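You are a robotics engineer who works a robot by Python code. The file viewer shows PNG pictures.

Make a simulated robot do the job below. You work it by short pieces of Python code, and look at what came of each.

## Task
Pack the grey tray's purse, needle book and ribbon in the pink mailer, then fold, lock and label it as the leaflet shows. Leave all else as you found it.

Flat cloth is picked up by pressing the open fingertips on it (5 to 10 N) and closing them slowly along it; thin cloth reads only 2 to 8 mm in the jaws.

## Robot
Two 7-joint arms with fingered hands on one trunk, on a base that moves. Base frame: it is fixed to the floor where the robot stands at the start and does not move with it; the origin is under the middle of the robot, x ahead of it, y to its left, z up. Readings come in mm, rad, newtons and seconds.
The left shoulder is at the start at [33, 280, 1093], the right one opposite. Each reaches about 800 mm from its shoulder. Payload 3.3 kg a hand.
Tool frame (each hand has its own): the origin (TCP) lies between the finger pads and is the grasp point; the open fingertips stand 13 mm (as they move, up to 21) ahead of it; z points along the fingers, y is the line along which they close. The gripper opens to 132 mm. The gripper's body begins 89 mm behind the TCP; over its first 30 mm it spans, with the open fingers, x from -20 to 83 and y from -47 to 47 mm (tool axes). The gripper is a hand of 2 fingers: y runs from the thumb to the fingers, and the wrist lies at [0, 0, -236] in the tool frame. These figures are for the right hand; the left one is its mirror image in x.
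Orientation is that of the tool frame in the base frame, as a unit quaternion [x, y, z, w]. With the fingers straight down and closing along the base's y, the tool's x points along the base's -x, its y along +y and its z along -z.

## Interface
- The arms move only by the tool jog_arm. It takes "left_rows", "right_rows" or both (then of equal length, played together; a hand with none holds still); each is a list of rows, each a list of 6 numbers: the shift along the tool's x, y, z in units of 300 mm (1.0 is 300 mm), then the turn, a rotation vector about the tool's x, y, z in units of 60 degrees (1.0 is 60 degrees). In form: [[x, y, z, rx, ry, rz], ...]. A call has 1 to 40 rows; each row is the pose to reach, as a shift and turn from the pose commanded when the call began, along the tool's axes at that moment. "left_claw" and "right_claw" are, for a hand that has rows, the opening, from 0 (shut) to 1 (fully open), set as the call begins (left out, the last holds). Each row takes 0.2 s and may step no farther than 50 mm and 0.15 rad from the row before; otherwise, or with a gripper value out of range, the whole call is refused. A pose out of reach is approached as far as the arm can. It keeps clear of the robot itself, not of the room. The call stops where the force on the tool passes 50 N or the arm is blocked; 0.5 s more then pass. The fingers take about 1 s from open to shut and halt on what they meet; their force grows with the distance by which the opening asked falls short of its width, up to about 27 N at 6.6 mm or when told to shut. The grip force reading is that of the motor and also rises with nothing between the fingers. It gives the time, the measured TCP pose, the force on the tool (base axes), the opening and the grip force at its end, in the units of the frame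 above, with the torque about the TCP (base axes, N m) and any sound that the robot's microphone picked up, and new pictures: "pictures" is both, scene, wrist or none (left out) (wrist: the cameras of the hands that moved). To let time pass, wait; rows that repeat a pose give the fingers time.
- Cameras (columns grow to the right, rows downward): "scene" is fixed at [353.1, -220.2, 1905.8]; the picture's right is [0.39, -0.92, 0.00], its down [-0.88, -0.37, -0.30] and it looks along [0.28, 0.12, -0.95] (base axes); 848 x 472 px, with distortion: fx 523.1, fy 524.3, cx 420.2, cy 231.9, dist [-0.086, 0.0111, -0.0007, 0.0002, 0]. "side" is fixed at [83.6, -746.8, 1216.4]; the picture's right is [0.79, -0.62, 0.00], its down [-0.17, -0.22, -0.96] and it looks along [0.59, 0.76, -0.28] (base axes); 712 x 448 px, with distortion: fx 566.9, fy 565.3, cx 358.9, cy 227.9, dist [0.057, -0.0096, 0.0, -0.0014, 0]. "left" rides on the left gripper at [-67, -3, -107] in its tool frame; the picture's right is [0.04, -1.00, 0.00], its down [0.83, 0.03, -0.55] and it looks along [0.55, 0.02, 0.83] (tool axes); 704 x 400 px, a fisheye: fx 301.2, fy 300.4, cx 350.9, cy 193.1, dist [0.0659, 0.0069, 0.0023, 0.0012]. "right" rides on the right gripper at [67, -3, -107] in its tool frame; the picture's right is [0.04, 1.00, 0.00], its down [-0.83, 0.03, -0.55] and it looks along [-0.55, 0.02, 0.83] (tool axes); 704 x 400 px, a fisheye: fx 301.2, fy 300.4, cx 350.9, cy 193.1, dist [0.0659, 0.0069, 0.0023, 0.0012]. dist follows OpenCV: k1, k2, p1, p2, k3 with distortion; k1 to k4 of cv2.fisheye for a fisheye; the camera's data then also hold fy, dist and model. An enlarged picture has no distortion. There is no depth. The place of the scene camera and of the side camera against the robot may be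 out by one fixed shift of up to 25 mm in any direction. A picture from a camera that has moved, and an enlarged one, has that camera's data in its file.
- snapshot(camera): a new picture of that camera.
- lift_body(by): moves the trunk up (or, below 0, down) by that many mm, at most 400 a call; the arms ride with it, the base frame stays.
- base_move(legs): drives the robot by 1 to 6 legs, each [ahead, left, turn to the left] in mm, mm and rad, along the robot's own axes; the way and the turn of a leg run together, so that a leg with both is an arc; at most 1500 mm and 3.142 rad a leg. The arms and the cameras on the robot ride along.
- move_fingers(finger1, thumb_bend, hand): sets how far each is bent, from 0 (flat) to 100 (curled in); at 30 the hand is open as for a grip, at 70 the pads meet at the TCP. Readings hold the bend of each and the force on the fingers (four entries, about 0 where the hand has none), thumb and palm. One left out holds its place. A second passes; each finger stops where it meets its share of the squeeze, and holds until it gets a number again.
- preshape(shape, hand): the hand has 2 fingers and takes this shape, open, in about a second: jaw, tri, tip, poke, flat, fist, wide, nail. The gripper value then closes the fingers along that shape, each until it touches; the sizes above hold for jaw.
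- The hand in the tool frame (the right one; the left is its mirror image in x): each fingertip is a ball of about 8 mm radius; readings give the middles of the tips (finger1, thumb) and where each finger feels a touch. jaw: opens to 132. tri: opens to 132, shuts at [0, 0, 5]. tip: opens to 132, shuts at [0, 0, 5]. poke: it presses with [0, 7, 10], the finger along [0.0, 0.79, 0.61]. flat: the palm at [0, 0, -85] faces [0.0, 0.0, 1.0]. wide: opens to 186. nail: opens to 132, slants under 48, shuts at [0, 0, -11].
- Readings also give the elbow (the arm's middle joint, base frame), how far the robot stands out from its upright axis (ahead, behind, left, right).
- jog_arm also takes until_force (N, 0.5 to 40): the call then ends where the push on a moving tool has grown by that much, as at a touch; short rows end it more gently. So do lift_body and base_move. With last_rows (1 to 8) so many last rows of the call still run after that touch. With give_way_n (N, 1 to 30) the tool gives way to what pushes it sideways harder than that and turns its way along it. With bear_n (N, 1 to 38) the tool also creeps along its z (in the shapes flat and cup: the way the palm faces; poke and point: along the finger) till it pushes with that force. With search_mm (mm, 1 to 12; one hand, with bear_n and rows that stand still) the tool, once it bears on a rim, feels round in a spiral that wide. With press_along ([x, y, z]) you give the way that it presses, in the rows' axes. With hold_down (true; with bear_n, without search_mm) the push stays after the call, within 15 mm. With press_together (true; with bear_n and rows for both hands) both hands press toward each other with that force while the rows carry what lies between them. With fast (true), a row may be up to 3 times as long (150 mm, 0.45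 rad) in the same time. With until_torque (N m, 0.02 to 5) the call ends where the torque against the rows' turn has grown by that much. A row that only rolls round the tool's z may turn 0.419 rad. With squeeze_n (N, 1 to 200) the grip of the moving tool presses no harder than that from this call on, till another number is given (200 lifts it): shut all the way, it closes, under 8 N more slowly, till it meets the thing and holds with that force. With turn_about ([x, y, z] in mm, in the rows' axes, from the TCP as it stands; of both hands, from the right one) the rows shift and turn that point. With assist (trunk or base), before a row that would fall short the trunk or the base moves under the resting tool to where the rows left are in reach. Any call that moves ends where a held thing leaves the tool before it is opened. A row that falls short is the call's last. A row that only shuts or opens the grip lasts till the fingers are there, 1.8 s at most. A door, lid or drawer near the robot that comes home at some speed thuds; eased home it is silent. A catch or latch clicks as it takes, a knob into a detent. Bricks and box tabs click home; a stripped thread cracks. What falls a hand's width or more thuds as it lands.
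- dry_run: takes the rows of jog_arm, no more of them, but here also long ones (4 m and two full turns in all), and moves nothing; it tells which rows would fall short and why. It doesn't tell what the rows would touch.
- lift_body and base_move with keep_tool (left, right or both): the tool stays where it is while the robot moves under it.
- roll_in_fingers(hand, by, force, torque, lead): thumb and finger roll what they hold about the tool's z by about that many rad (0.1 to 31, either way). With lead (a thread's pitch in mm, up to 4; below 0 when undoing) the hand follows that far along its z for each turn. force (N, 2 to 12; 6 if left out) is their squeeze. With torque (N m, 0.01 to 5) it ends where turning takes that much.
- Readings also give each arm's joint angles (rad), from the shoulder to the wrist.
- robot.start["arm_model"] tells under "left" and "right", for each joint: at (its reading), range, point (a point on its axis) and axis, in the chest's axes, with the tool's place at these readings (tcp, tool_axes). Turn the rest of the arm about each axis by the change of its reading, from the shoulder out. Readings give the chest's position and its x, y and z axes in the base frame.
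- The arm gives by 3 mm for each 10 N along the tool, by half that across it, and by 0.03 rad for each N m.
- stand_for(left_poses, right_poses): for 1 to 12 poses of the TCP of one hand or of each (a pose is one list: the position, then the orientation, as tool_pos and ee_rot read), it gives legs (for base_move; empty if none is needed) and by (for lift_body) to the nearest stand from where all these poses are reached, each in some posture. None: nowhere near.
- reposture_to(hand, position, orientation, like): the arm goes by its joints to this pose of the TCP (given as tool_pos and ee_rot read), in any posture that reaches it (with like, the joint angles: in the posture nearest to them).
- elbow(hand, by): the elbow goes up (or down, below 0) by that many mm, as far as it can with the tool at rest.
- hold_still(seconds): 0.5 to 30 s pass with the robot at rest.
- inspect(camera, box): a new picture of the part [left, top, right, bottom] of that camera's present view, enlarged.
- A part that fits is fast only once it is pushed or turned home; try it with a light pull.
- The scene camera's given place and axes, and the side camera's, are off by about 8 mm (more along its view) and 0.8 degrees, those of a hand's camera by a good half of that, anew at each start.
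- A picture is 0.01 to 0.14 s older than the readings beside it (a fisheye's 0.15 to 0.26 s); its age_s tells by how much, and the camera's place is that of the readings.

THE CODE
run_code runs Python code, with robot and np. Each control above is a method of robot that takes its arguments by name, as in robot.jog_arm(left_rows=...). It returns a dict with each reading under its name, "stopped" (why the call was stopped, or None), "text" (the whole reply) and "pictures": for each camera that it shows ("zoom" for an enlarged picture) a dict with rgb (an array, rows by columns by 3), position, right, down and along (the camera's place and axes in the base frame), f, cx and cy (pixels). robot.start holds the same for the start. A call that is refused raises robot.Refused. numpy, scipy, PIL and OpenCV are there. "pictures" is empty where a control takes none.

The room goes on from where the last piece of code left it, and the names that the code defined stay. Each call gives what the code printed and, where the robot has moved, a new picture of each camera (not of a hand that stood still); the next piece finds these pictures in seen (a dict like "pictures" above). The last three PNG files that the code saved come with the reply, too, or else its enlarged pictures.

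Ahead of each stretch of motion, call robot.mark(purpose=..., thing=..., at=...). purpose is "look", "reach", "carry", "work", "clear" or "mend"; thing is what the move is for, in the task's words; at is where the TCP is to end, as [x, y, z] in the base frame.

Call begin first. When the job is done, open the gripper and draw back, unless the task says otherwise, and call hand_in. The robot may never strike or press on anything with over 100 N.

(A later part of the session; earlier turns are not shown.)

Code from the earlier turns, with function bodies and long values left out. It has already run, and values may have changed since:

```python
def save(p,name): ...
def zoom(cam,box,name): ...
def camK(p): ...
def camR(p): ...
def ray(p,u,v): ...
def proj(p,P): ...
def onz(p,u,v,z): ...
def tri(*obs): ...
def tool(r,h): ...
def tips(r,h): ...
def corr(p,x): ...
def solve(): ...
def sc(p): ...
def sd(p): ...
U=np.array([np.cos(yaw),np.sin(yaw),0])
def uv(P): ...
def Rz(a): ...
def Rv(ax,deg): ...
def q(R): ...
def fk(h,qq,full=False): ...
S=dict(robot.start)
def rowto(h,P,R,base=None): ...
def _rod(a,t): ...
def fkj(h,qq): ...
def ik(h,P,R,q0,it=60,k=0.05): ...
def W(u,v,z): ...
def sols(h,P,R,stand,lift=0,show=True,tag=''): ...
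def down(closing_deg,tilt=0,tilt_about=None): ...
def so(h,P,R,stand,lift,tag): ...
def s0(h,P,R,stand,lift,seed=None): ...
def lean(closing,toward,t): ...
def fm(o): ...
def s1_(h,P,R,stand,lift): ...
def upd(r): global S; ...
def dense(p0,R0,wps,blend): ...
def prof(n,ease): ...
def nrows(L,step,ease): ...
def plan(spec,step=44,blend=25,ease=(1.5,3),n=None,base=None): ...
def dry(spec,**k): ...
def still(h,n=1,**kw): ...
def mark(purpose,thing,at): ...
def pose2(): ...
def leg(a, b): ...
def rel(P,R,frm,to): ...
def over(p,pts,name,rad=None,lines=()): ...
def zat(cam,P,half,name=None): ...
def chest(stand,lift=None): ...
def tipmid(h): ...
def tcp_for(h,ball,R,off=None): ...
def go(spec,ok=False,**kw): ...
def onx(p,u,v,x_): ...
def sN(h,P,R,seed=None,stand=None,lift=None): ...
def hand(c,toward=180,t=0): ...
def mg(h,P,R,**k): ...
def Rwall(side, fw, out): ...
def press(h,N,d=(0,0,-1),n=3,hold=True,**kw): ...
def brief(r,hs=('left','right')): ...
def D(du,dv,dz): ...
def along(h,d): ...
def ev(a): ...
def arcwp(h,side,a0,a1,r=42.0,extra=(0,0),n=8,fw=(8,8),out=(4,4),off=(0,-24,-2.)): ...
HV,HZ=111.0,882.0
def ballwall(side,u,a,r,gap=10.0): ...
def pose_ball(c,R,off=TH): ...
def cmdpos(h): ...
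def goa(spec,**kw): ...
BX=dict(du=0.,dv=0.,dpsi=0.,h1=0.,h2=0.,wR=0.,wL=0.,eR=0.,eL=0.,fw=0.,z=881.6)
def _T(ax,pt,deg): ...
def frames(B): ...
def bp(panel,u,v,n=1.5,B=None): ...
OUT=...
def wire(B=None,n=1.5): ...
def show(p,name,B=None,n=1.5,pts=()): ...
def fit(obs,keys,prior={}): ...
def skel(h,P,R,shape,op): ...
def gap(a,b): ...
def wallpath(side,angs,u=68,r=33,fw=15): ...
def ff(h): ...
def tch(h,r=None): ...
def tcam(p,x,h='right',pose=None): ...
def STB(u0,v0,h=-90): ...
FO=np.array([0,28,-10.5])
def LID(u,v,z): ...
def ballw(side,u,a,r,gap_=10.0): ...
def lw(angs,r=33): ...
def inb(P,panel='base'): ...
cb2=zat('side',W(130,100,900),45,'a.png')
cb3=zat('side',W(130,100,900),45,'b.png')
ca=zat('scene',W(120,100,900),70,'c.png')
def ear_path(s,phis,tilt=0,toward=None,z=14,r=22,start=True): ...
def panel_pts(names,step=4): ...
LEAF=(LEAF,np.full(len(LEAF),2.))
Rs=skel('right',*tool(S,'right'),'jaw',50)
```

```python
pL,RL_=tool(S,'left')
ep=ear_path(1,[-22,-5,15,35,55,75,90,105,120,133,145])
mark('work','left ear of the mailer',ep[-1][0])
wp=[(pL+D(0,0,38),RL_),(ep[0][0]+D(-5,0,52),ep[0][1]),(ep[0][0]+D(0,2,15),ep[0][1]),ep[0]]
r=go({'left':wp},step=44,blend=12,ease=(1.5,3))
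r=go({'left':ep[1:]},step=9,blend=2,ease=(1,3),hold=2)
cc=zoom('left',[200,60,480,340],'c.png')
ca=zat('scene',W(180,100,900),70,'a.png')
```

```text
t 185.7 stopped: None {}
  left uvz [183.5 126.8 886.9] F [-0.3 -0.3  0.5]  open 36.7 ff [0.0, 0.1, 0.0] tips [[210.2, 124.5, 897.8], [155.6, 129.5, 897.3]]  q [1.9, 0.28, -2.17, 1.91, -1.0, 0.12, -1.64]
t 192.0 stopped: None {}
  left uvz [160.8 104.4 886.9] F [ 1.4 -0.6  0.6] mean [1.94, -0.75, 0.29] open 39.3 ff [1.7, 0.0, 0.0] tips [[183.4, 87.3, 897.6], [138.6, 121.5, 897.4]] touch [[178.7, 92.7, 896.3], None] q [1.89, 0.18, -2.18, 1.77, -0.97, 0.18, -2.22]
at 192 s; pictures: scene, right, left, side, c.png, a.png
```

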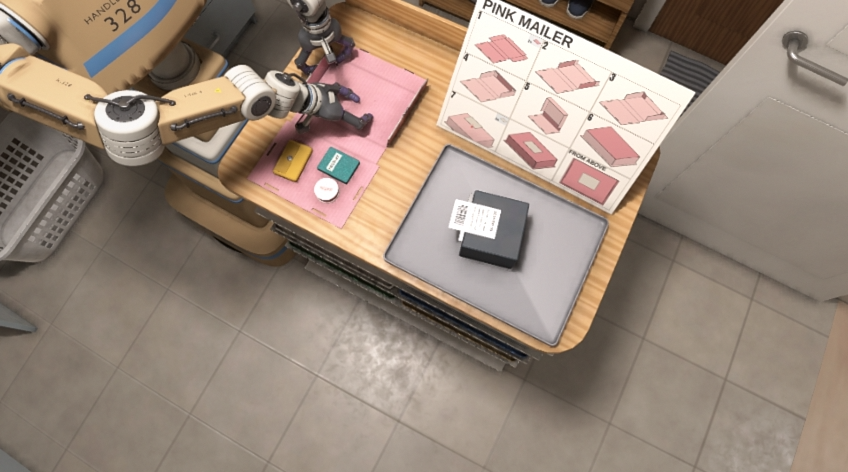

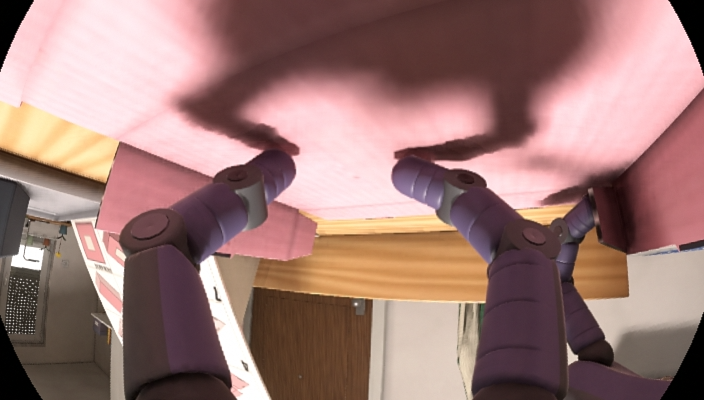

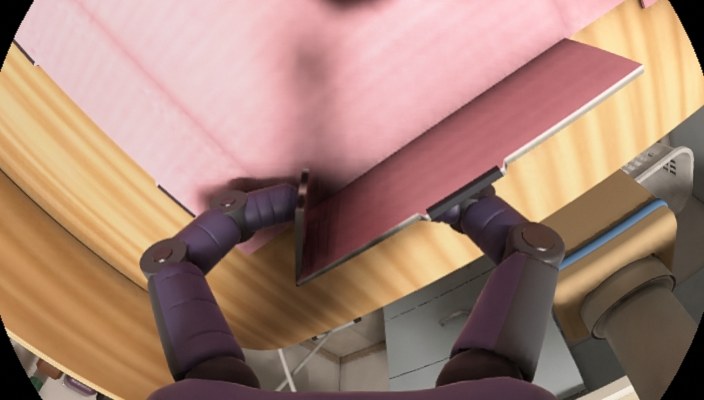

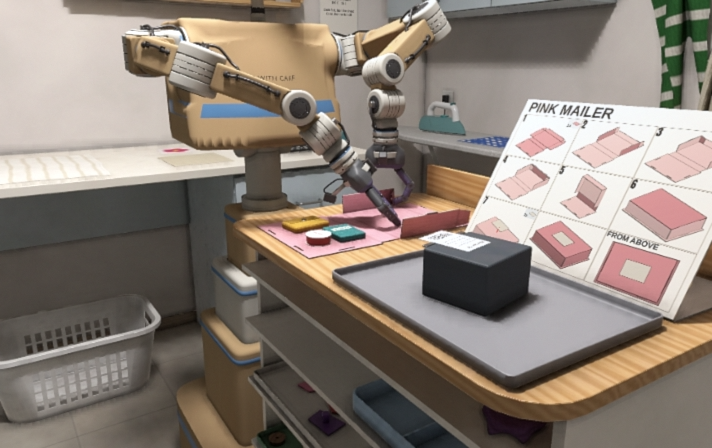

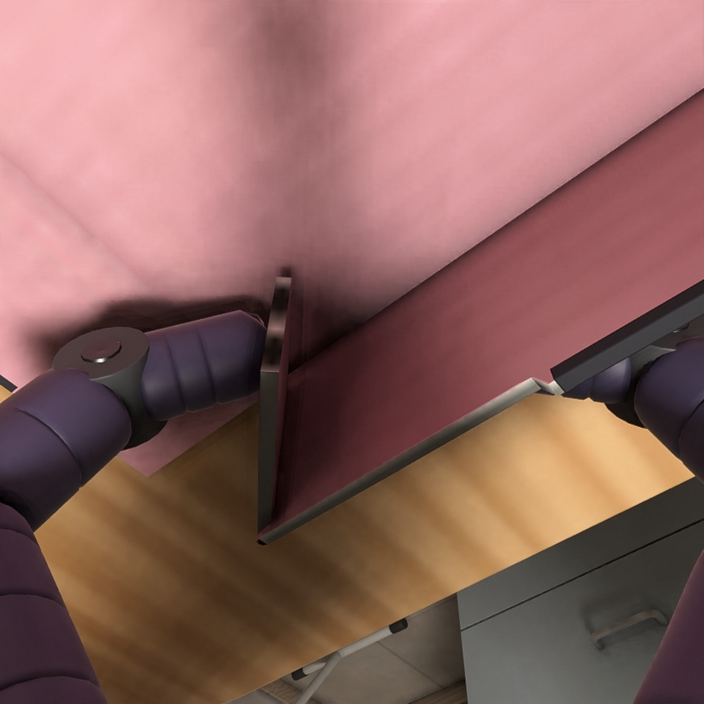

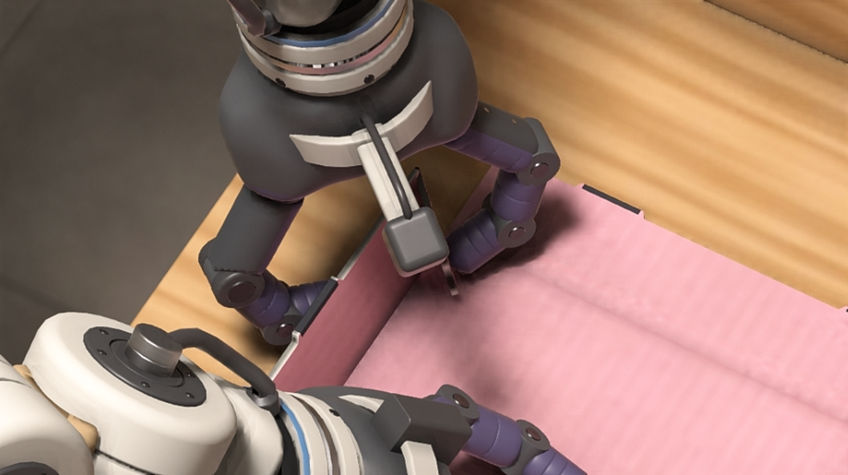

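```python
BX['eL']=130
fit([(ca,(416,170),('wL',193,153.8,0)),(ca,(452,287),('eL',224.4,146,0)),(ca,(335,280),('wL',133.5,157.3,0)),(ca,(297,333),('wL',106.5,157.3,0))],['eL','wL'])
print(inb(onz(ca,584,184,882.3)))
pL,RL_=tool(S,'left'); th=pL+RL_@np.array([0,-28,-10.5]); f1=pL+RL_@FO
R2_=hand(-32+BX['dpsi']); f2=f1+D(-5.5,3.5,0)
P2,_=pose_ball(f2,R2_,FO); print(inb(f2),inb(P2+R2_@[0,-28,-10.5]))
r=go({'left':[(P2,R2_)]},step=5,ease=(1,1),hold=12)
ca=zat('scene',W(180,100,900),70,'a.png')
cc=zoom('left',[200,60,480,340],'c.png')
```

```text
{'eL': 137.0, 'wL': 90.6} res mm [3.4, 1.4, -2.8, -12.8, 2.7, 1.8, 2.8, 2.1]
[242.7  74.    1.5]
[176.   95.2  16.5] [128.5 124.9  16.5]
t 195.7 stopped: None {}
  left uvz [154.1 107.1 887.8] F [ 1.1 -0.   0.9] mean [1.34, -1.08, 0.77] open 38.9 ff [1.3, 0.0, 0.1] tips [[176.6, 92.6, 899.3], [130.6, 122.4, 898.1]] touch [[176.1, 97.9, 891.9], None] q [1.88, 0.16, -2.17, 1.76, -0.99, 0.18, -2.13]
at 196 s; pictures: scene, left, side, a.png, c.png
```

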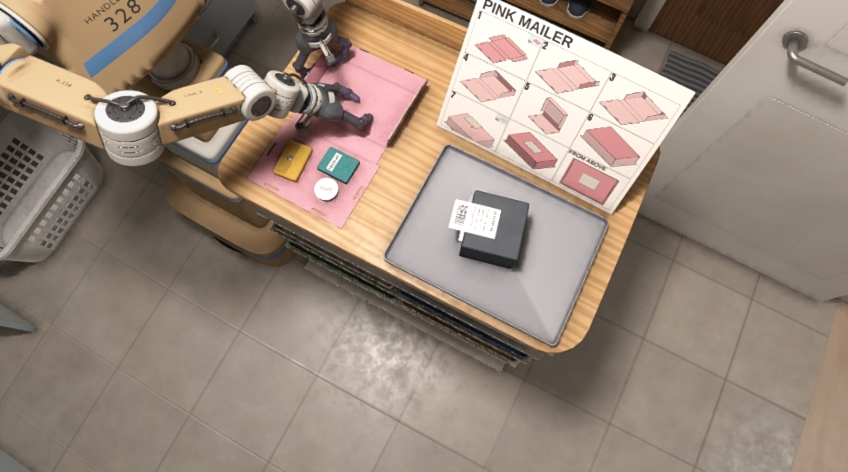

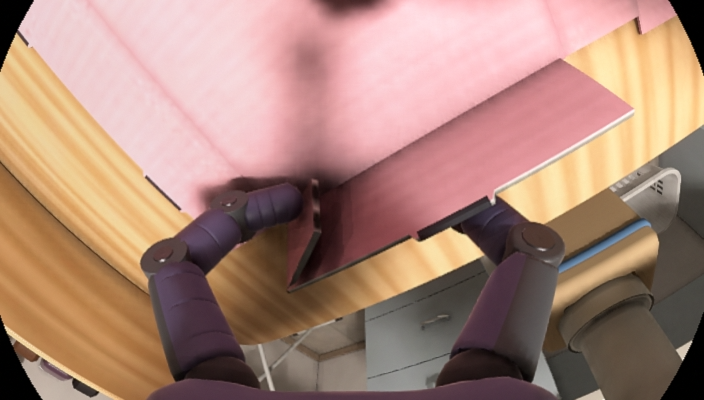

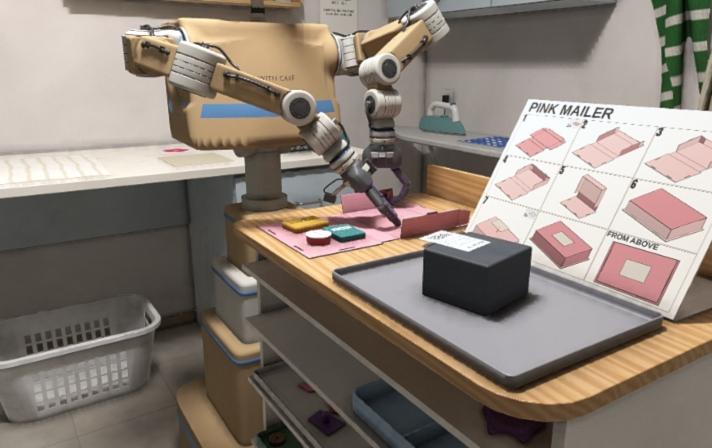

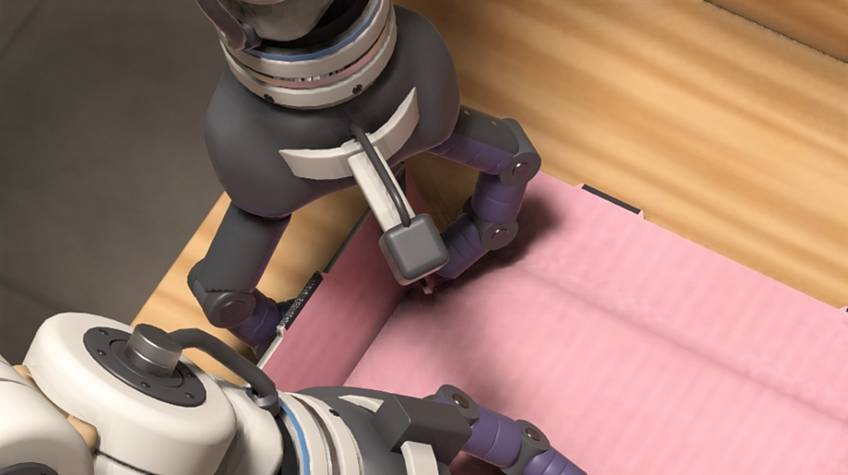

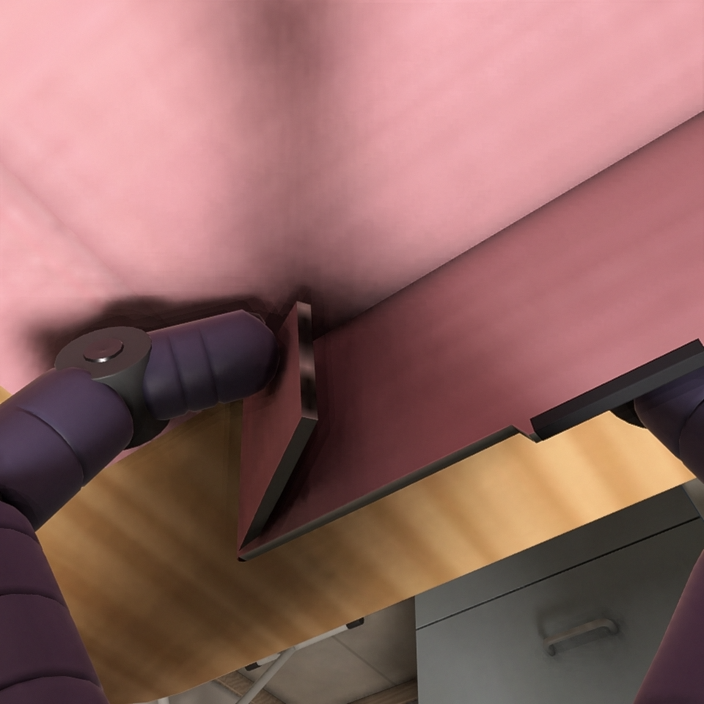

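```python
BX['eL']=85;BX['wL']=84.3
def earR_path(phis,tilt=20,toward=100,z=14,r=22,vt=126.0):
    out=[]
    for ph in phis:
        a=np.radians(ph)
        f=np.array([193,112.6])+r*np.array([np.cos(a),-np.sin(a)])+10*np.array([np.sin(a),np.cos(a)])
        c=np.interp(ph,[-22,10,50,90,120,160],[14,20,33,42,41,33])+BX['dpsi']
        R=hand(c,toward,tilt); out.append(pose_ball(LID(f[0],-f[1],883.4+z),R,FO))
    return out
wl=panel_pts(['wR']); Rs=skel('right',*tool(S,'right'),'jaw',45)
phs=(-22,0,20,45,70,90,120,145,158)
for ph,(P_,R_) in zip(phs,earR_path(phs)):
    sk=skel('left',P_,R_,'nail',39)
    print(ph,'f',inb(P_+R_@FO),'thumb',inb(P_+R_@[0,-28,-10.5]),'wall',gap(sk,wl)[:2],'leaf',gap(sk,LEAF)[0],'right',gap(sk,Rs)[0],'low',round((sk[0][:,2]-sk[1]).min()-883.4,1),fm(sN('left',P_,R_,seed=[1.6,-0.1,-2.1,0.9,-1,0.3,-1.6])))
er=earR_path([-22,-5,15,35,55,75,90,105,120,133,145,156])
back=ear_path(1,[130,105,80,58])
wp=back+[(back[-1][0]+D(8,0,48),back[-1][1]),(er[0][0]+D(0,30,60),er[0][1]),(er[0][0]+D(0,0,30),er[0][1]),er[0]]
print([gap(skel('left',*w,'nail',39),LEAF)[0] for w in wp])
dry({'left':wp+er[1:]})
```

```text
-22 f [ 209.7 -130.1   16.6] thumb [ 155.3 -143.5   17.7] wall (12.1, 36) leaf 6.8 right 86.9 low 5.0 -0.08(-2.0)
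0 f [ 215.  -122.6   16.6] thumb [ 161.7 -139.6   19.1] wall (11.9, 33) leaf 5.0 right 88.9 low 5.0 0.03(-1.8)
20 f [ 217.1 -114.5   16.6] thumb [ 165.5 -135.9   20.8] wall (11.7, 32) leaf 9.6 right 91.2 low 5.0 0.22(-1.9)
45 f [ 215.6 -104.1   16.6] thumb [ 167.6 -132.1   23.4] wall (9.3, 21) leaf 20.4 right 94.9 low 5.1 0.31(-1.8)
70 f [209.9 -95.3  16.6] thumb [ 165.2 -127.9   25.3] wall (4.9, 21) leaf 30.9 right 94.4 low 5.1 0.35(-1.7)
90 f [203.  -90.6  16.6] thumb [ 161.1 -126.3   26.6] wall (3.2, 21) leaf 34.8 right 93.2 low 5.1 0.35(-1.6)
120 f [190.7 -88.5  16.6] thumb [ 148.1 -123.6   26.3] wall (0.4, 21) leaf 39.1 right 83.5 low 5.1 0.31(-1.6)
145 f [180.7 -91.8  16.6] thumb [ 135.1 -123.3   24.8] wall (0.3, 21) leaf 38.3 right 75.8 low 5.1 0.25(-1.7)
158 f [176.3 -95.1  16.6] thumb [ 129.4 -124.6   24. ] wall (1.9, 21) leaf 38.0 right 74.1 low 5.1 0.20(-1.7)
[228.3, 225.9, 220.9, 216.4, 220.0, 45.9, 17.9, 6.8]
19 rows: ['every row is in reach', 'left fingertips at the last pose, as now bent (base frame): [[926.0, 38.0, 898.0], [877.0, 13.0, 905.0]]']
at 196 s; pictures: scene, side
```

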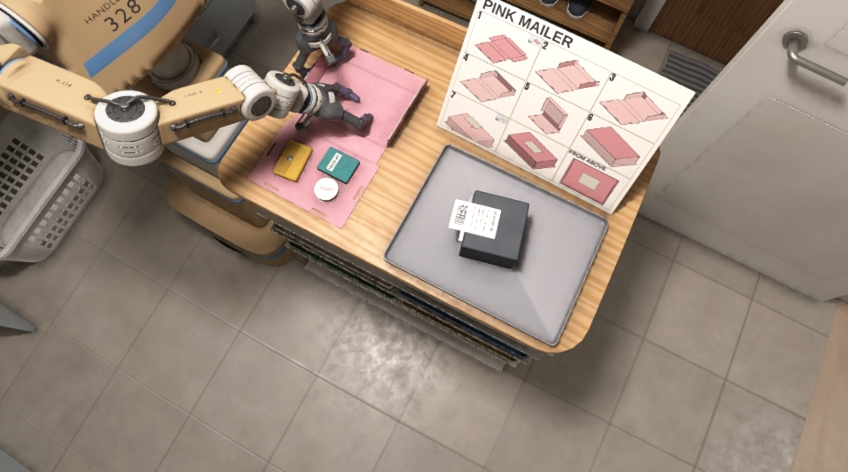

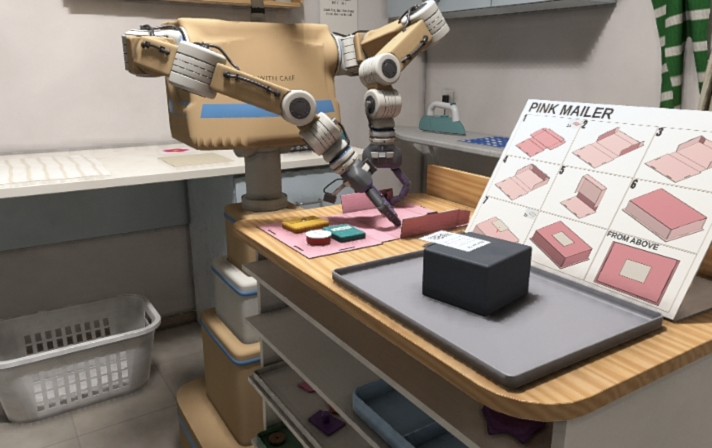

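```python
def earR(phs): return [earR_path([ph],tilt=float(np.interp(ph,[0,80],[31,21])),toward=97)[0] for ph in phs]
phs=(-20,-5,15,35,55,75,90,105,120,133,145,156)
er=earR(phs)
for ph,(P_,R_) in zip(phs,er):
    sk=skel('left',P_,R_,'nail',39); print(ph,'wall',gap(sk,wl)[:2],'leaf',gap(sk,LEAF)[0],'low',round((sk[0][:,2]-sk[1]).min()-883.4,1),end=' | ')
mark('clear','left ear of the mailer',back[-1][0]+D(8,0,48))
r=go({'left':back},step=14,blend=2,ease=(1,1))
mark('reach','right ear of the mailer',er[0][0])
wp=[(back[-1][0]+D(8,0,50),back[-1][1]),(er[0][0]+D(0,40,62),er[0][1]),(er[0][0]+D(0,0,52),er[0][1]),(er[0][0]+D(0,0,20),er[0][1])]
r=go({'left':wp},step=44,blend=12,ease=(1.5,3))
ca=zat('scene',W(180,0,900),110,'a.png')
cb=zat('side',W(200,-120,920),55,'b.png')
```

```text
-20 wall (5.3, 36) leaf 25.9 low 5.0 | -5 wall (5.6, 33) leaf 27.1 low 5.0 | 15 wall (6.4, 32) leaf 28.0 low 5.1 | 35 wall (9.1, 31) leaf 30.3 low 5.1 | 55 wall (6.3, 21) leaf 33.3 low 5.1 | 75 wall (3.6, 21) leaf 34.8 low 5.1 | 90 wall (2.8, 21) leaf 35.8 low 4.8 | 105 wall (0.5, 21) leaf 40.9 low 4.9 | 120 wall (-0.0, 21) leaf 41.3 low 5.0 | 133 wall (-0.5, 21) leaf 40.7 low 5.1 | 145 wall (-0.3, 21) leaf 40.0 low 5.1 | 156 wall (1.0, 21) leaf 39.6 low 5.1 | t 198.4 stopped: None {}
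  left uvz [189.6 106.  885.8] F [1.  0.1 0.2]  open 39.7 ff [0.0, 0.1, 0.0] tips [[214.2, 93.7, 897.0], [164.8, 119.0, 896.2]]  q [1.88, 0.28, -2.19, 1.82, -0.99, 0.15, -2.11]
t 201.2 stopped: None {}
  left uvz [ 182.3 -144.8  912.1] F [-0.9  0.1  0.1]  open 39.5 ff [0.0, 0.0, 0.0] tips [[208.3, -132.7, 919.8], [154.3, -145.4, 922.6]]  q [1.71, 0.04, -2.18, 0.96, -0.89, -0.06, -1.86]
at 201 s; pictures: scene, left, side, a.png, b.png
```

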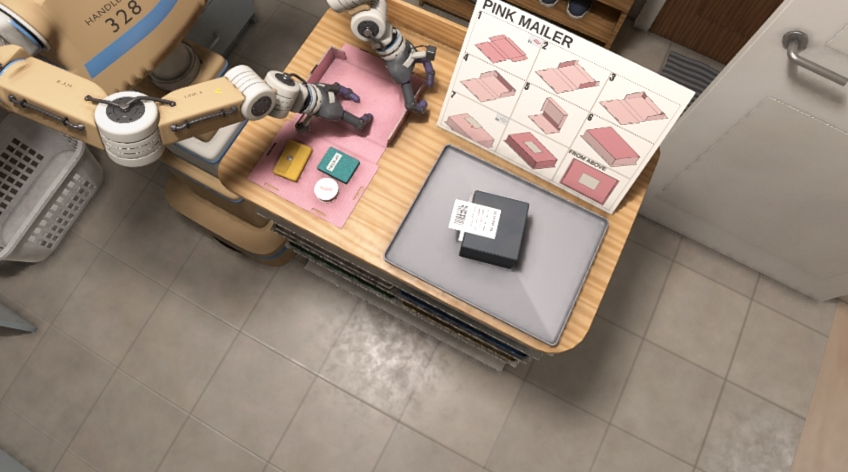

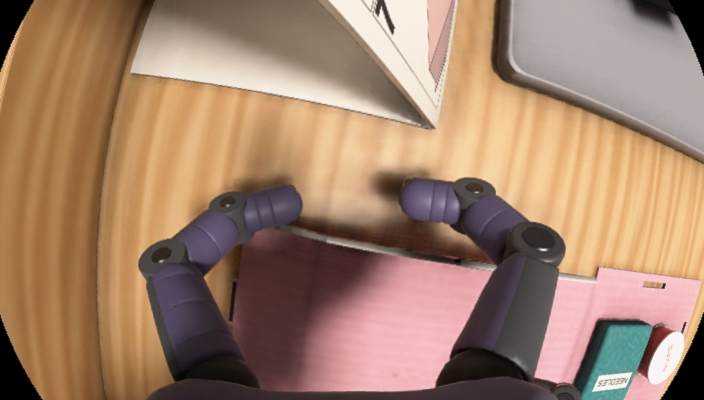

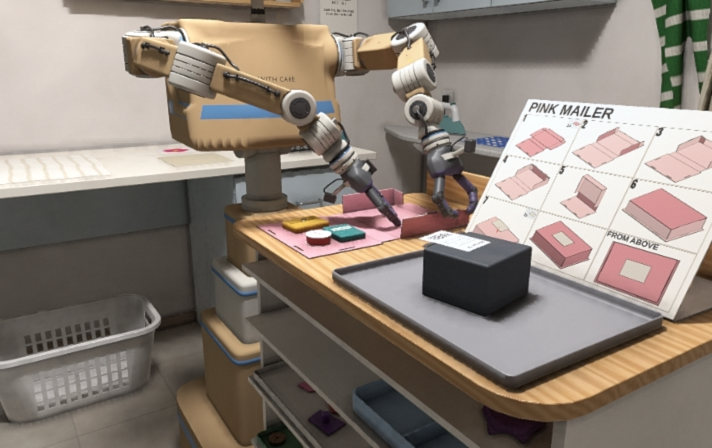

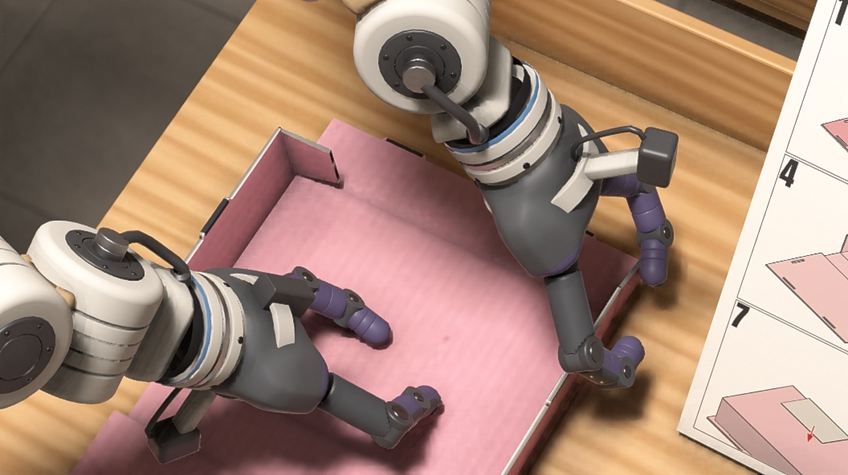

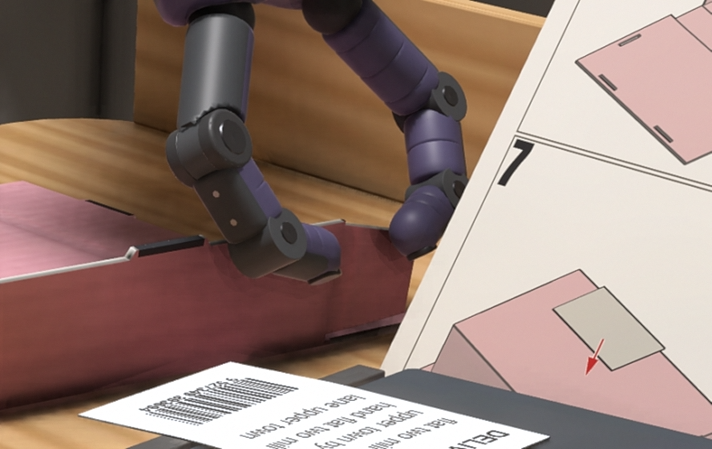

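```python
fit([(ca,(280,128),('wL',193,153.8,0)),(ca,(331,150),('eL',224.4,146,0)),(ca,(339,181),('eL',224.4,117.7,0)),(ca,(225,199),('wL',133.5,157.3,0)),(ca,(202,233),('wL',106.5,157.3,0)),(ca,(333,119),('front',239,110.7,1.5)),(ca,(388,139),('front',242.3,73.3,1.5)),(ca,(547,405),('wR',106.5,-157.3,0)),(ca,(567,375),('wR',133.5,-157.3,0)),(ca,(114,412),('base',0,119.7,1.5))],['eL','wL','wR','du','dv','dpsi'])
er=earR(phs)
mark('work','right ear of the mailer',er[-1][0])
wp=[(er[0][0]+D(0,-6,14),er[0][1]),(er[0][0]+D(0,-6,0),er[0][1])]+er[1:]
r=go({'left':wp},step=10,blend=2,ease=(1,3),hold=14)
ca=zat('scene',W(180,-100,900),70,'a.png')
cc=zoom('left',[200,60,480,340],'c.png')
```

```text
{'eL': 80.2, 'wL': 85.8, 'wR': 79.9, 'du': -1.1, 'dv': 0.4, 'dpsi': -1.4} res mm [-0.1, 0.9, -0.4, 0.2, 0.4, -0.2, 0.1, 0.5, -0.9, 0.7, 0.9, 0.4, 0.2, 0.8, -0.4, 1.0, 1.5, -2.8, -1.4, -1.5]
Traceback (most recent call last):
  File "code84", line 6, in <module>
    r=go({'left':wp},step=10,blend=2,ease=(1,3),hold=14)
  File "code27", line 4, in go
    r=_go(spec,**kw)
  File "code20", line 49, in go
    t=robot.dry_run(**rows)['text']
      ~~~~~~~~~~~~~^^^^^^^^
Refused: the rows must be a list of 1 to 40 entries
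at 201 s; pictures: none, as the robot has not moved
```

```python
BX.update(wR=84.3)
cs=zat('scene',W(-60,0,885),100)
fit([(ca,(280,128),('wL',193,153.8,0)),(ca,(331,150),('eL',224.4,146,0)),(ca,(339,181),('eL',224.4,117.7,0)),(ca,(225,199),('wL',133.5,157.3,0)),(ca,(202,233),('wL',106.5,157.3,0)),(ca,(333,119),('front',239,110.7,1.5)),(ca,(388,139),('front',242.3,73.3,1.5)),(ca,(114,412),('base',0,119.7,1.5))],['eL','wL','du','dv','dpsi'],prior={'dpsi':(-0.6,0.2)})
show(ca,'a.png'); show(cs,'b.png'); show(cb,'c.png',n=-1.5)
```

```text
{'eL': 81.7, 'wL': 85.7, 'du': 0.7, 'dv': -1.8, 'dpsi': -0.7} res mm [-0.3, 0.5, -0.8, 0.0, 0.1, -0.4, 0.6, 0.4, -0.1, 0.8, 0.3, -0.3, -0.3, -0.2, 0.6, -0.8, -0.3]
at 201 s; pictures: a.png, b.png, c.png
```

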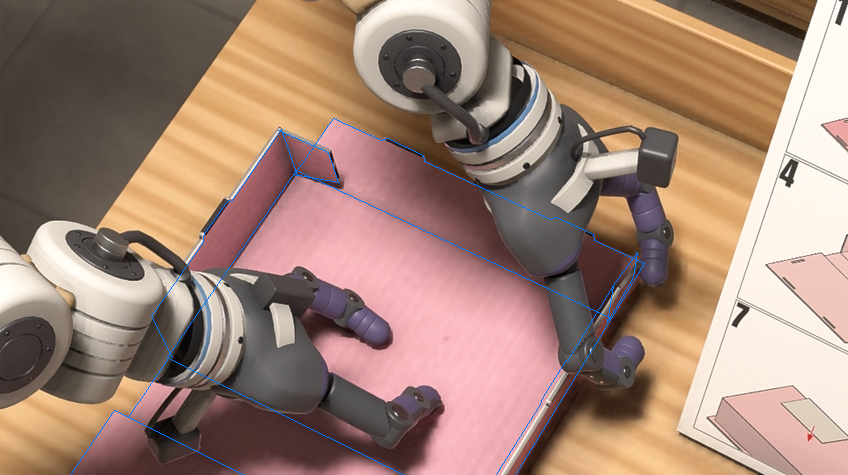

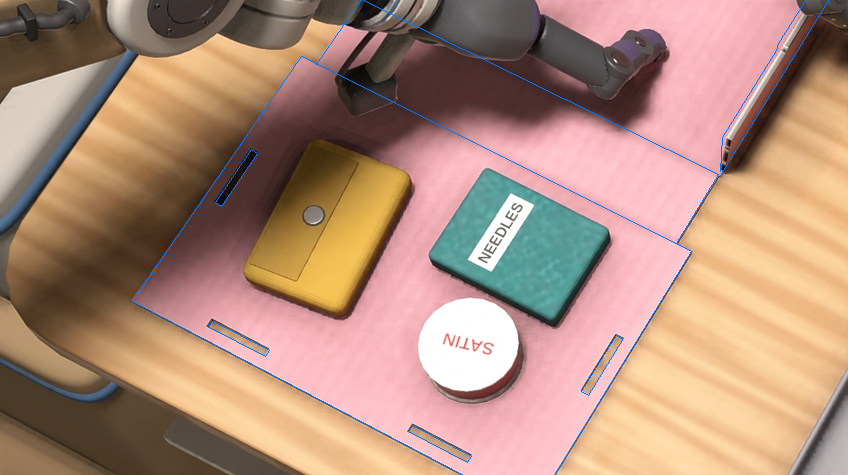

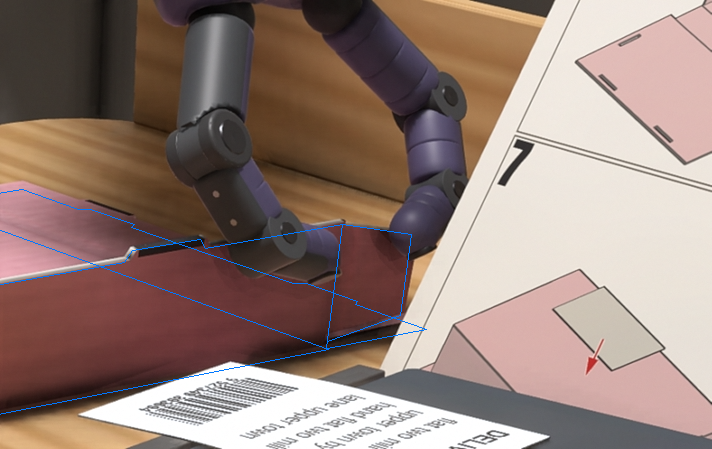

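```python
er=earR(phs)
wp=[(er[0][0]+D(0,-6,14),er[0][1]),(er[0][0]+D(0,-6,0),er[0][1])]+er[1:]
r=go({'left':wp},step=13,blend=2,ease=(1,3),hold=10)
ca=zat('scene',W(180,-100,900),70,'a.png')
cc=zoom('left',[200,60,480,340],'c.png')
```

```text
t 207.7 stopped: None {}
  left uvz [ 154.9 -117.3  890.5] F [1.9 1.8 0. ] mean [1.92, 1.02, 0.27] open 38.8 ff [2.2, 0.7, 0.0] tips [[176.2, -99.4, 896.8], [130.3, -127.7, 906.6]] touch [[176.9, -108.5, 891.6], [130.6, -120.5, 906.8]] q [1.59, -0.11, -2.04, 0.6, -1.06, 0.09, -1.73]
at 208 s; pictures: scene, left, side, a.png, c.png
```

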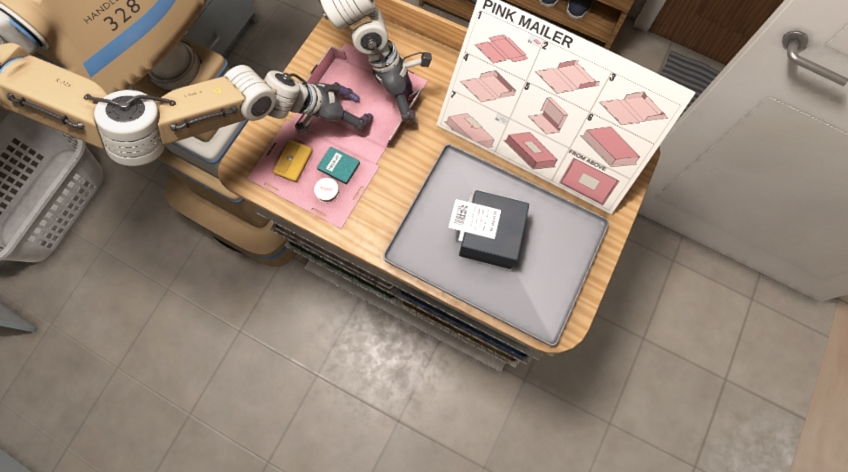

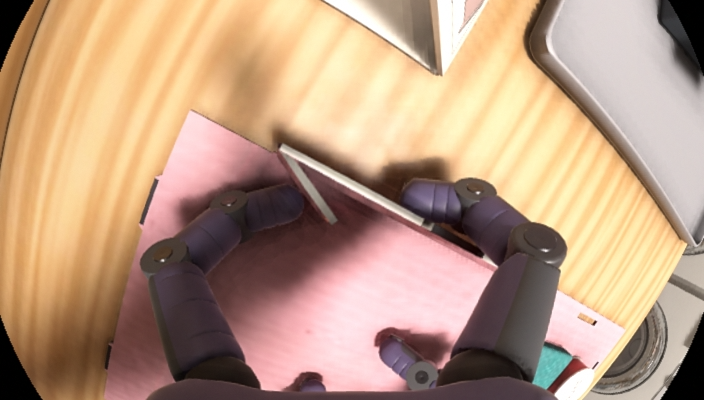

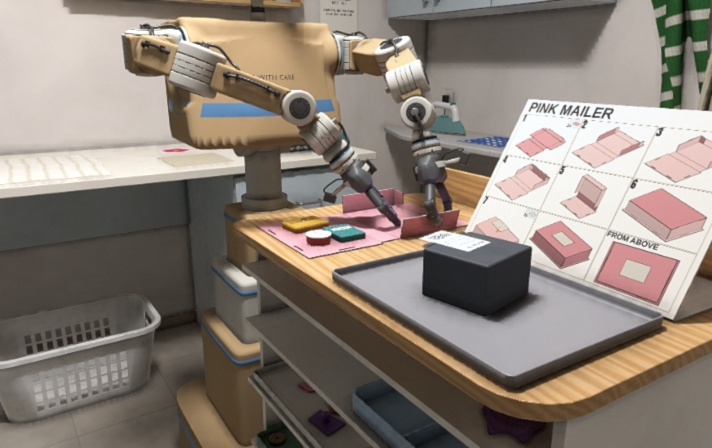

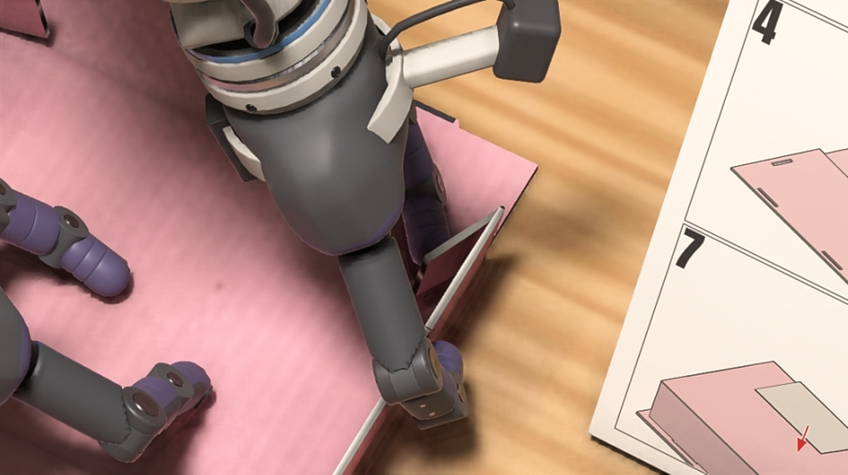

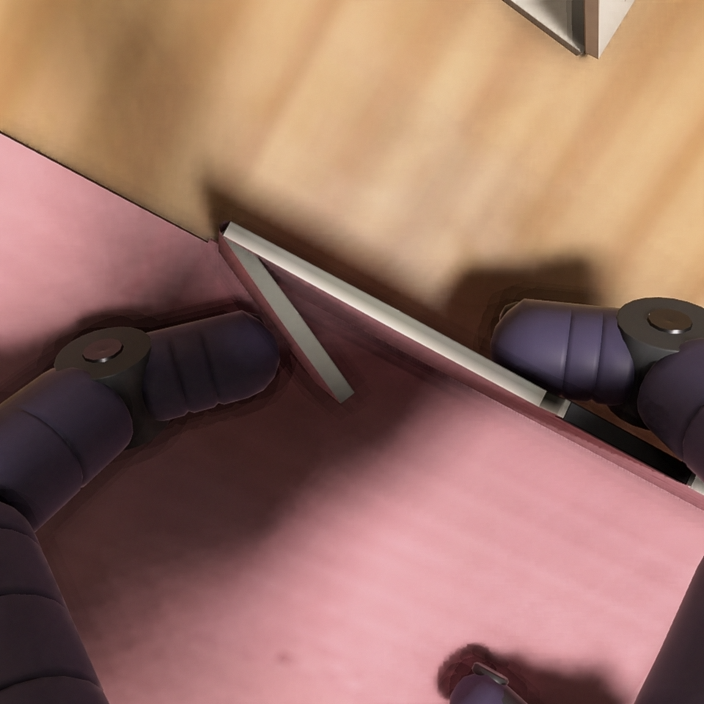

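```python
UF=195.5
def ballf(v,a,r,gap_=10.0):
    a=np.radians(a); d=r*ev(a)+gap_*np.array([-np.sin(a),-np.cos(a)]); return LID(UF-d[0],v,HZ+d[1])
def Rf(out,rb=4): return Rv(U,-rb)@hand(BX['dpsi'],0,out)
def fwp(v,angs,r=33): return [pose_ball(ballf(v,a,min(r,28+(a-42)*0.12)),Rf(np.interp(a,[100,150,170],[4,16,18])),FO) for a in angs]
Rs=skel('right',*tool(S,'right'),'jaw',42)
for v_ in(-28,0,28): print(v_,[(gap(skel('left',*w,'nail',39),Rs)[0],fm(sN('left',*w))) for w in fwp(v_,[45,95,120,143])])
print([uv(t) for t in tips(S,'right')])
```

```text
-28 [(26.9, '0.41(-2.2)'), (30.7, '0.40(-2.1)'), (24.3, '0.44(-2.1)'), (17.6, '0.50(-2.2)')]
0 [(11.8, '0.42(-2.1)'), (10.8, '0.41(-2.0)'), (9.5, '0.45(-2.0)'), (7.6, '0.50(-2.1)')]
28 [(12.4, '0.43(-2.0)'), (2.3, '0.42(-1.9)'), (-6.5, '0.46(-1.9)'), (-12.3, '0.50(-2.0)')]
[array([112.8,   1.6, 892.9]), array([ 85.9, -46.4, 893.7])]
at 208 s; pictures: none, as the robot has not moved
```

```python
VF=-28
back=earR([130,105,80,55])
mark('clear','right ear of the mailer',back[-1][0]+D(8,10,50))
st0=pose_ball(LID(249.5,VF,891.8),Rf(4),FO)
r=go({'left':back},step=14,blend=2,ease=(1,1))
mark('reach','front wall of the mailer',st0[0])
wp=[(back[-1][0]+D(5,5,52),back[-1][1]),(st0[0]+D(0,-12,62),st0[1]),(st0[0]+D(0,0,25),st0[1]),st0]
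r=go({'left':wp},step=40,blend=12,ease=(1.5,3))
ca=zat('scene',W(180,0,900),110,'a.png')
```

```text
t 209.8 stopped: None {}
  left uvz [ 190.1 -123.8  893.9] F [-0.2  0.5 -0.2]  open 38.7 ff [0.1, 0.0, 0.0] tips [[212.9, -105.0, 898.6], [165.1, -133.2, 910.0]]  q [1.61, 0.07, -1.99, 0.86, -1.03, -0.06, -1.7]
t 212.6 stopped: None {}
  left uvz [221.1 -33.1 881.4] F [-0.4 -0.1  0.5]  open 38.7 ff [0.0, 0.1, 0.0] tips [[249.8, -32.5, 890.1], [193.5, -31.4, 895.6]]  q [1.68, 0.24, -2.06, 1.06, -1.1, 0.29, -2.26]
at 213 s; pictures: scene, left, side, a.png
```

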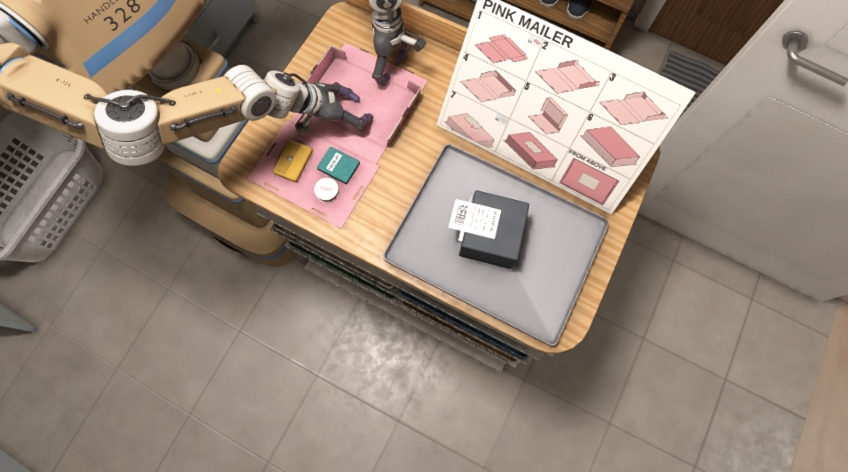

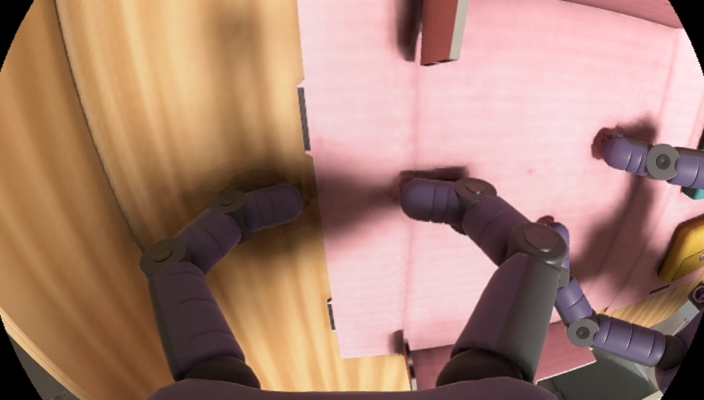

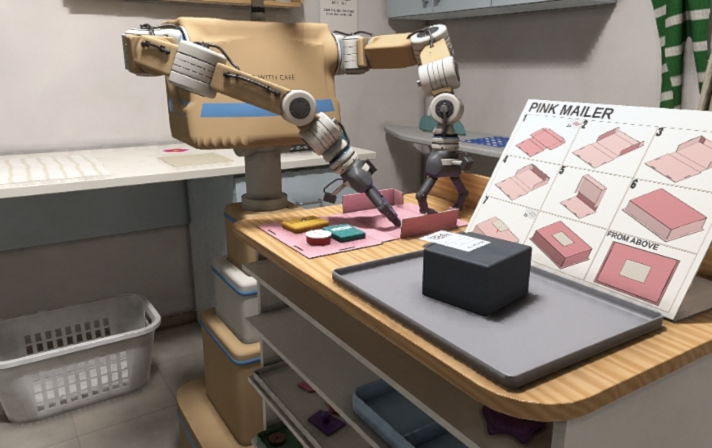

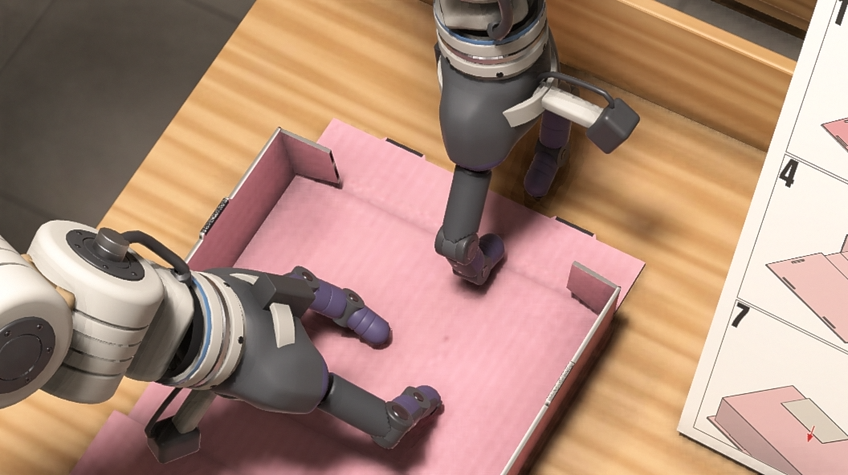

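```python
mark('work','front wall of the mailer',LID(190,VF,912))
press('right',30,n=2)
pL,RL_=tool(S,'left')
r=go({'left':[(pL+D(-2,0,-7),RL_)]},step=1.5,ease=(0,0),until_force=2)
pL,RL_=tool(S,'left')
r=go({'left':[(pL+D(-16,0,0),RL_)]},step=1.8,ease=(0,0),until_force=11,bear_n=2,press_along=along('left',(0,0,-1)))
brief(r,['right']); print('cmd',uv(cmdpos('left')))
cc=zoom('left',[240,130,380,270],'c.png')
```

```text
t 213.2 stopped: None {}
  right uvz [ 99.6 -18.4 895.2] F [-1.2 -1.2 28.2] mean [-1.86, -1.44, 26.85] open 45.7 ff [9.1, 19.8, 0.0] tips [[113.7, 1.5, 892.8], [86.0, -46.2, 893.6]] touch [[114.4, -0.1, 882.5], [87.2, -50.9, 882.6]] q [1.51, 0.0, -1.94, 1.24, -0.49, -0.11, 0.16]
t 214.6 stopped: stopped in row 4 (left hand): the force on the tool changed by as much as was asked; the commanded pose now lies on the row's line, as far along as the tool got {}
  left uvz [220.2 -32.  880.3] F [ 0.2 -0.4  0.2]  open 39.4 ff [0.7, 0.1, 0.0] tips [[248.8, -31.5, 889.0], [192.5, -30.3, 894.4]] touch [[244.8, -27.5, 881.0], None] q [1.68, 0.24, -2.06, 1.06, -1.09, 0.29, -2.26]
t 216.9 stopped: None {}
  left uvz [207.1 -31.4 880.6] F [ 6.7 -0.4  4.8]  open 45.0 ff [8.3, 0.0, 0.0] tips [[239.3, -31.6, 889.4], [179.3, -29.7, 894.7]] touch [[234.9, -30.6, 882.3], None] q [1.68, 0.2, -2.06, 1.03, -1.1, 0.29, -2.24]
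t 216.9 stopped: None {}
  right uvz [ 99.7 -18.4 895.1] F [-2.5 -0.4 29.3]  open 45.7 ff [9.1, 20.0, 0.0] tips [[113.6, 1.8, 892.8], [86.0, -46.1, 893.6]] touch [[115.1, -0.9, 883.3], [86.7, -50.3, 883.0]] q [1.51, 0.0, -1.94, 1.24, -0.5, -0.11, 0.16]
cmd [204.1 -32.1 878.3]
at 217 s; pictures: scene, left, side, c.png
```

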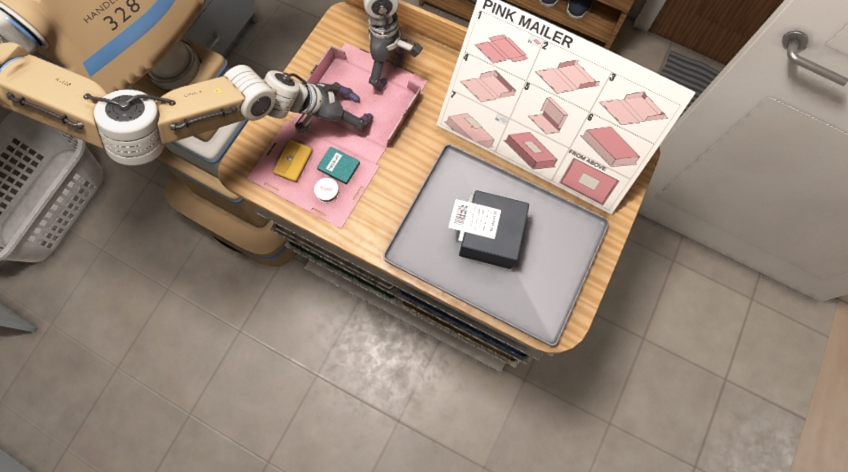

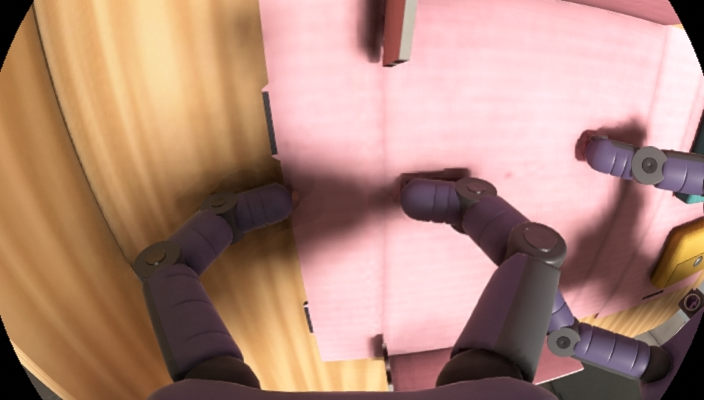

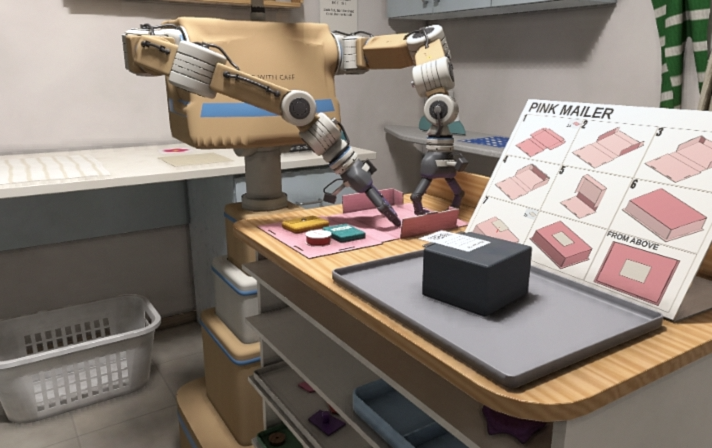

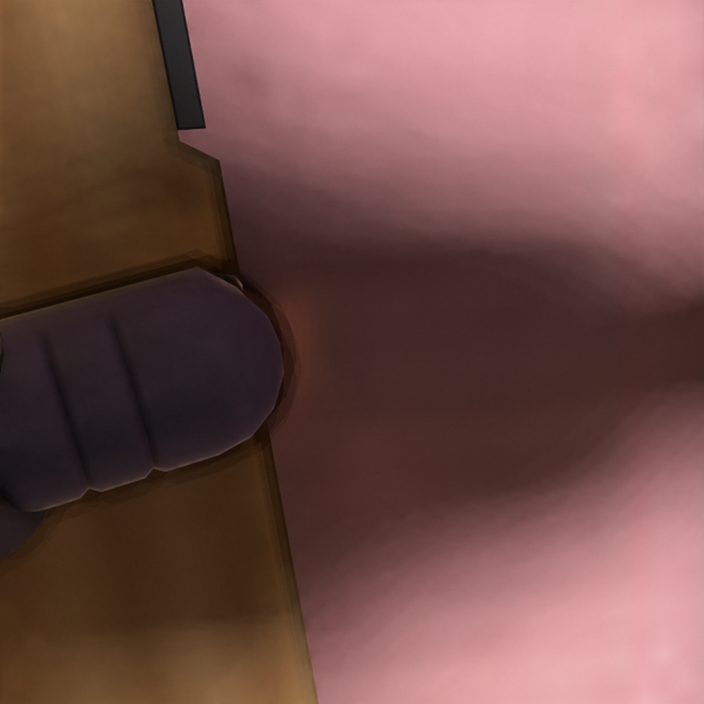

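```python
pL,RL_=tool(S,'left')
path=[(3.5,1.5),(6.5,8),(9.3,15),(12.2,21),(15,25),(18,28),(20.5,30)]
r=go({'left':[(pL+D(-d[0],0,d[1]),RL_) for d in path]},step=3.5,ease=(1,1),blend=0,hold=1)
brief(r,['right']); print('cmd',uv(cmdpos('left')))
ca=zat('scene',W(180,0,900),110,'a.png')
```

```text
t 219.8 stopped: None {}
  left uvz [184.3 -30.5 910. ] F [ 0.3 -0.9 -1.1]  open 37.9 ff [0.0, 0.0, 0.0] tips [[212.6, -29.6, 919.0], [156.6, -28.7, 924.2]]  q [1.73, 0.16, -2.03, 1.04, -1.15, 0.32, -2.21]
t 219.8 stopped: None {}
  right uvz [ 98.8 -18.9 894.3] F [-2.3  0.7 29.6]  open 46.5 ff [9.2, 20.3, 0.1] tips [[111.9, 2.4, 892.7], [85.1, -46.6, 892.8]] touch [[113.6, -1.5, 881.8], [86.3, -50.6, 881.6]] q [1.51, 0.0, -1.94, 1.24, -0.5, -0.11, 0.16]
cmd [183.7 -32.6 909. ]
at 220 s; pictures: scene, left, side, a.png
```

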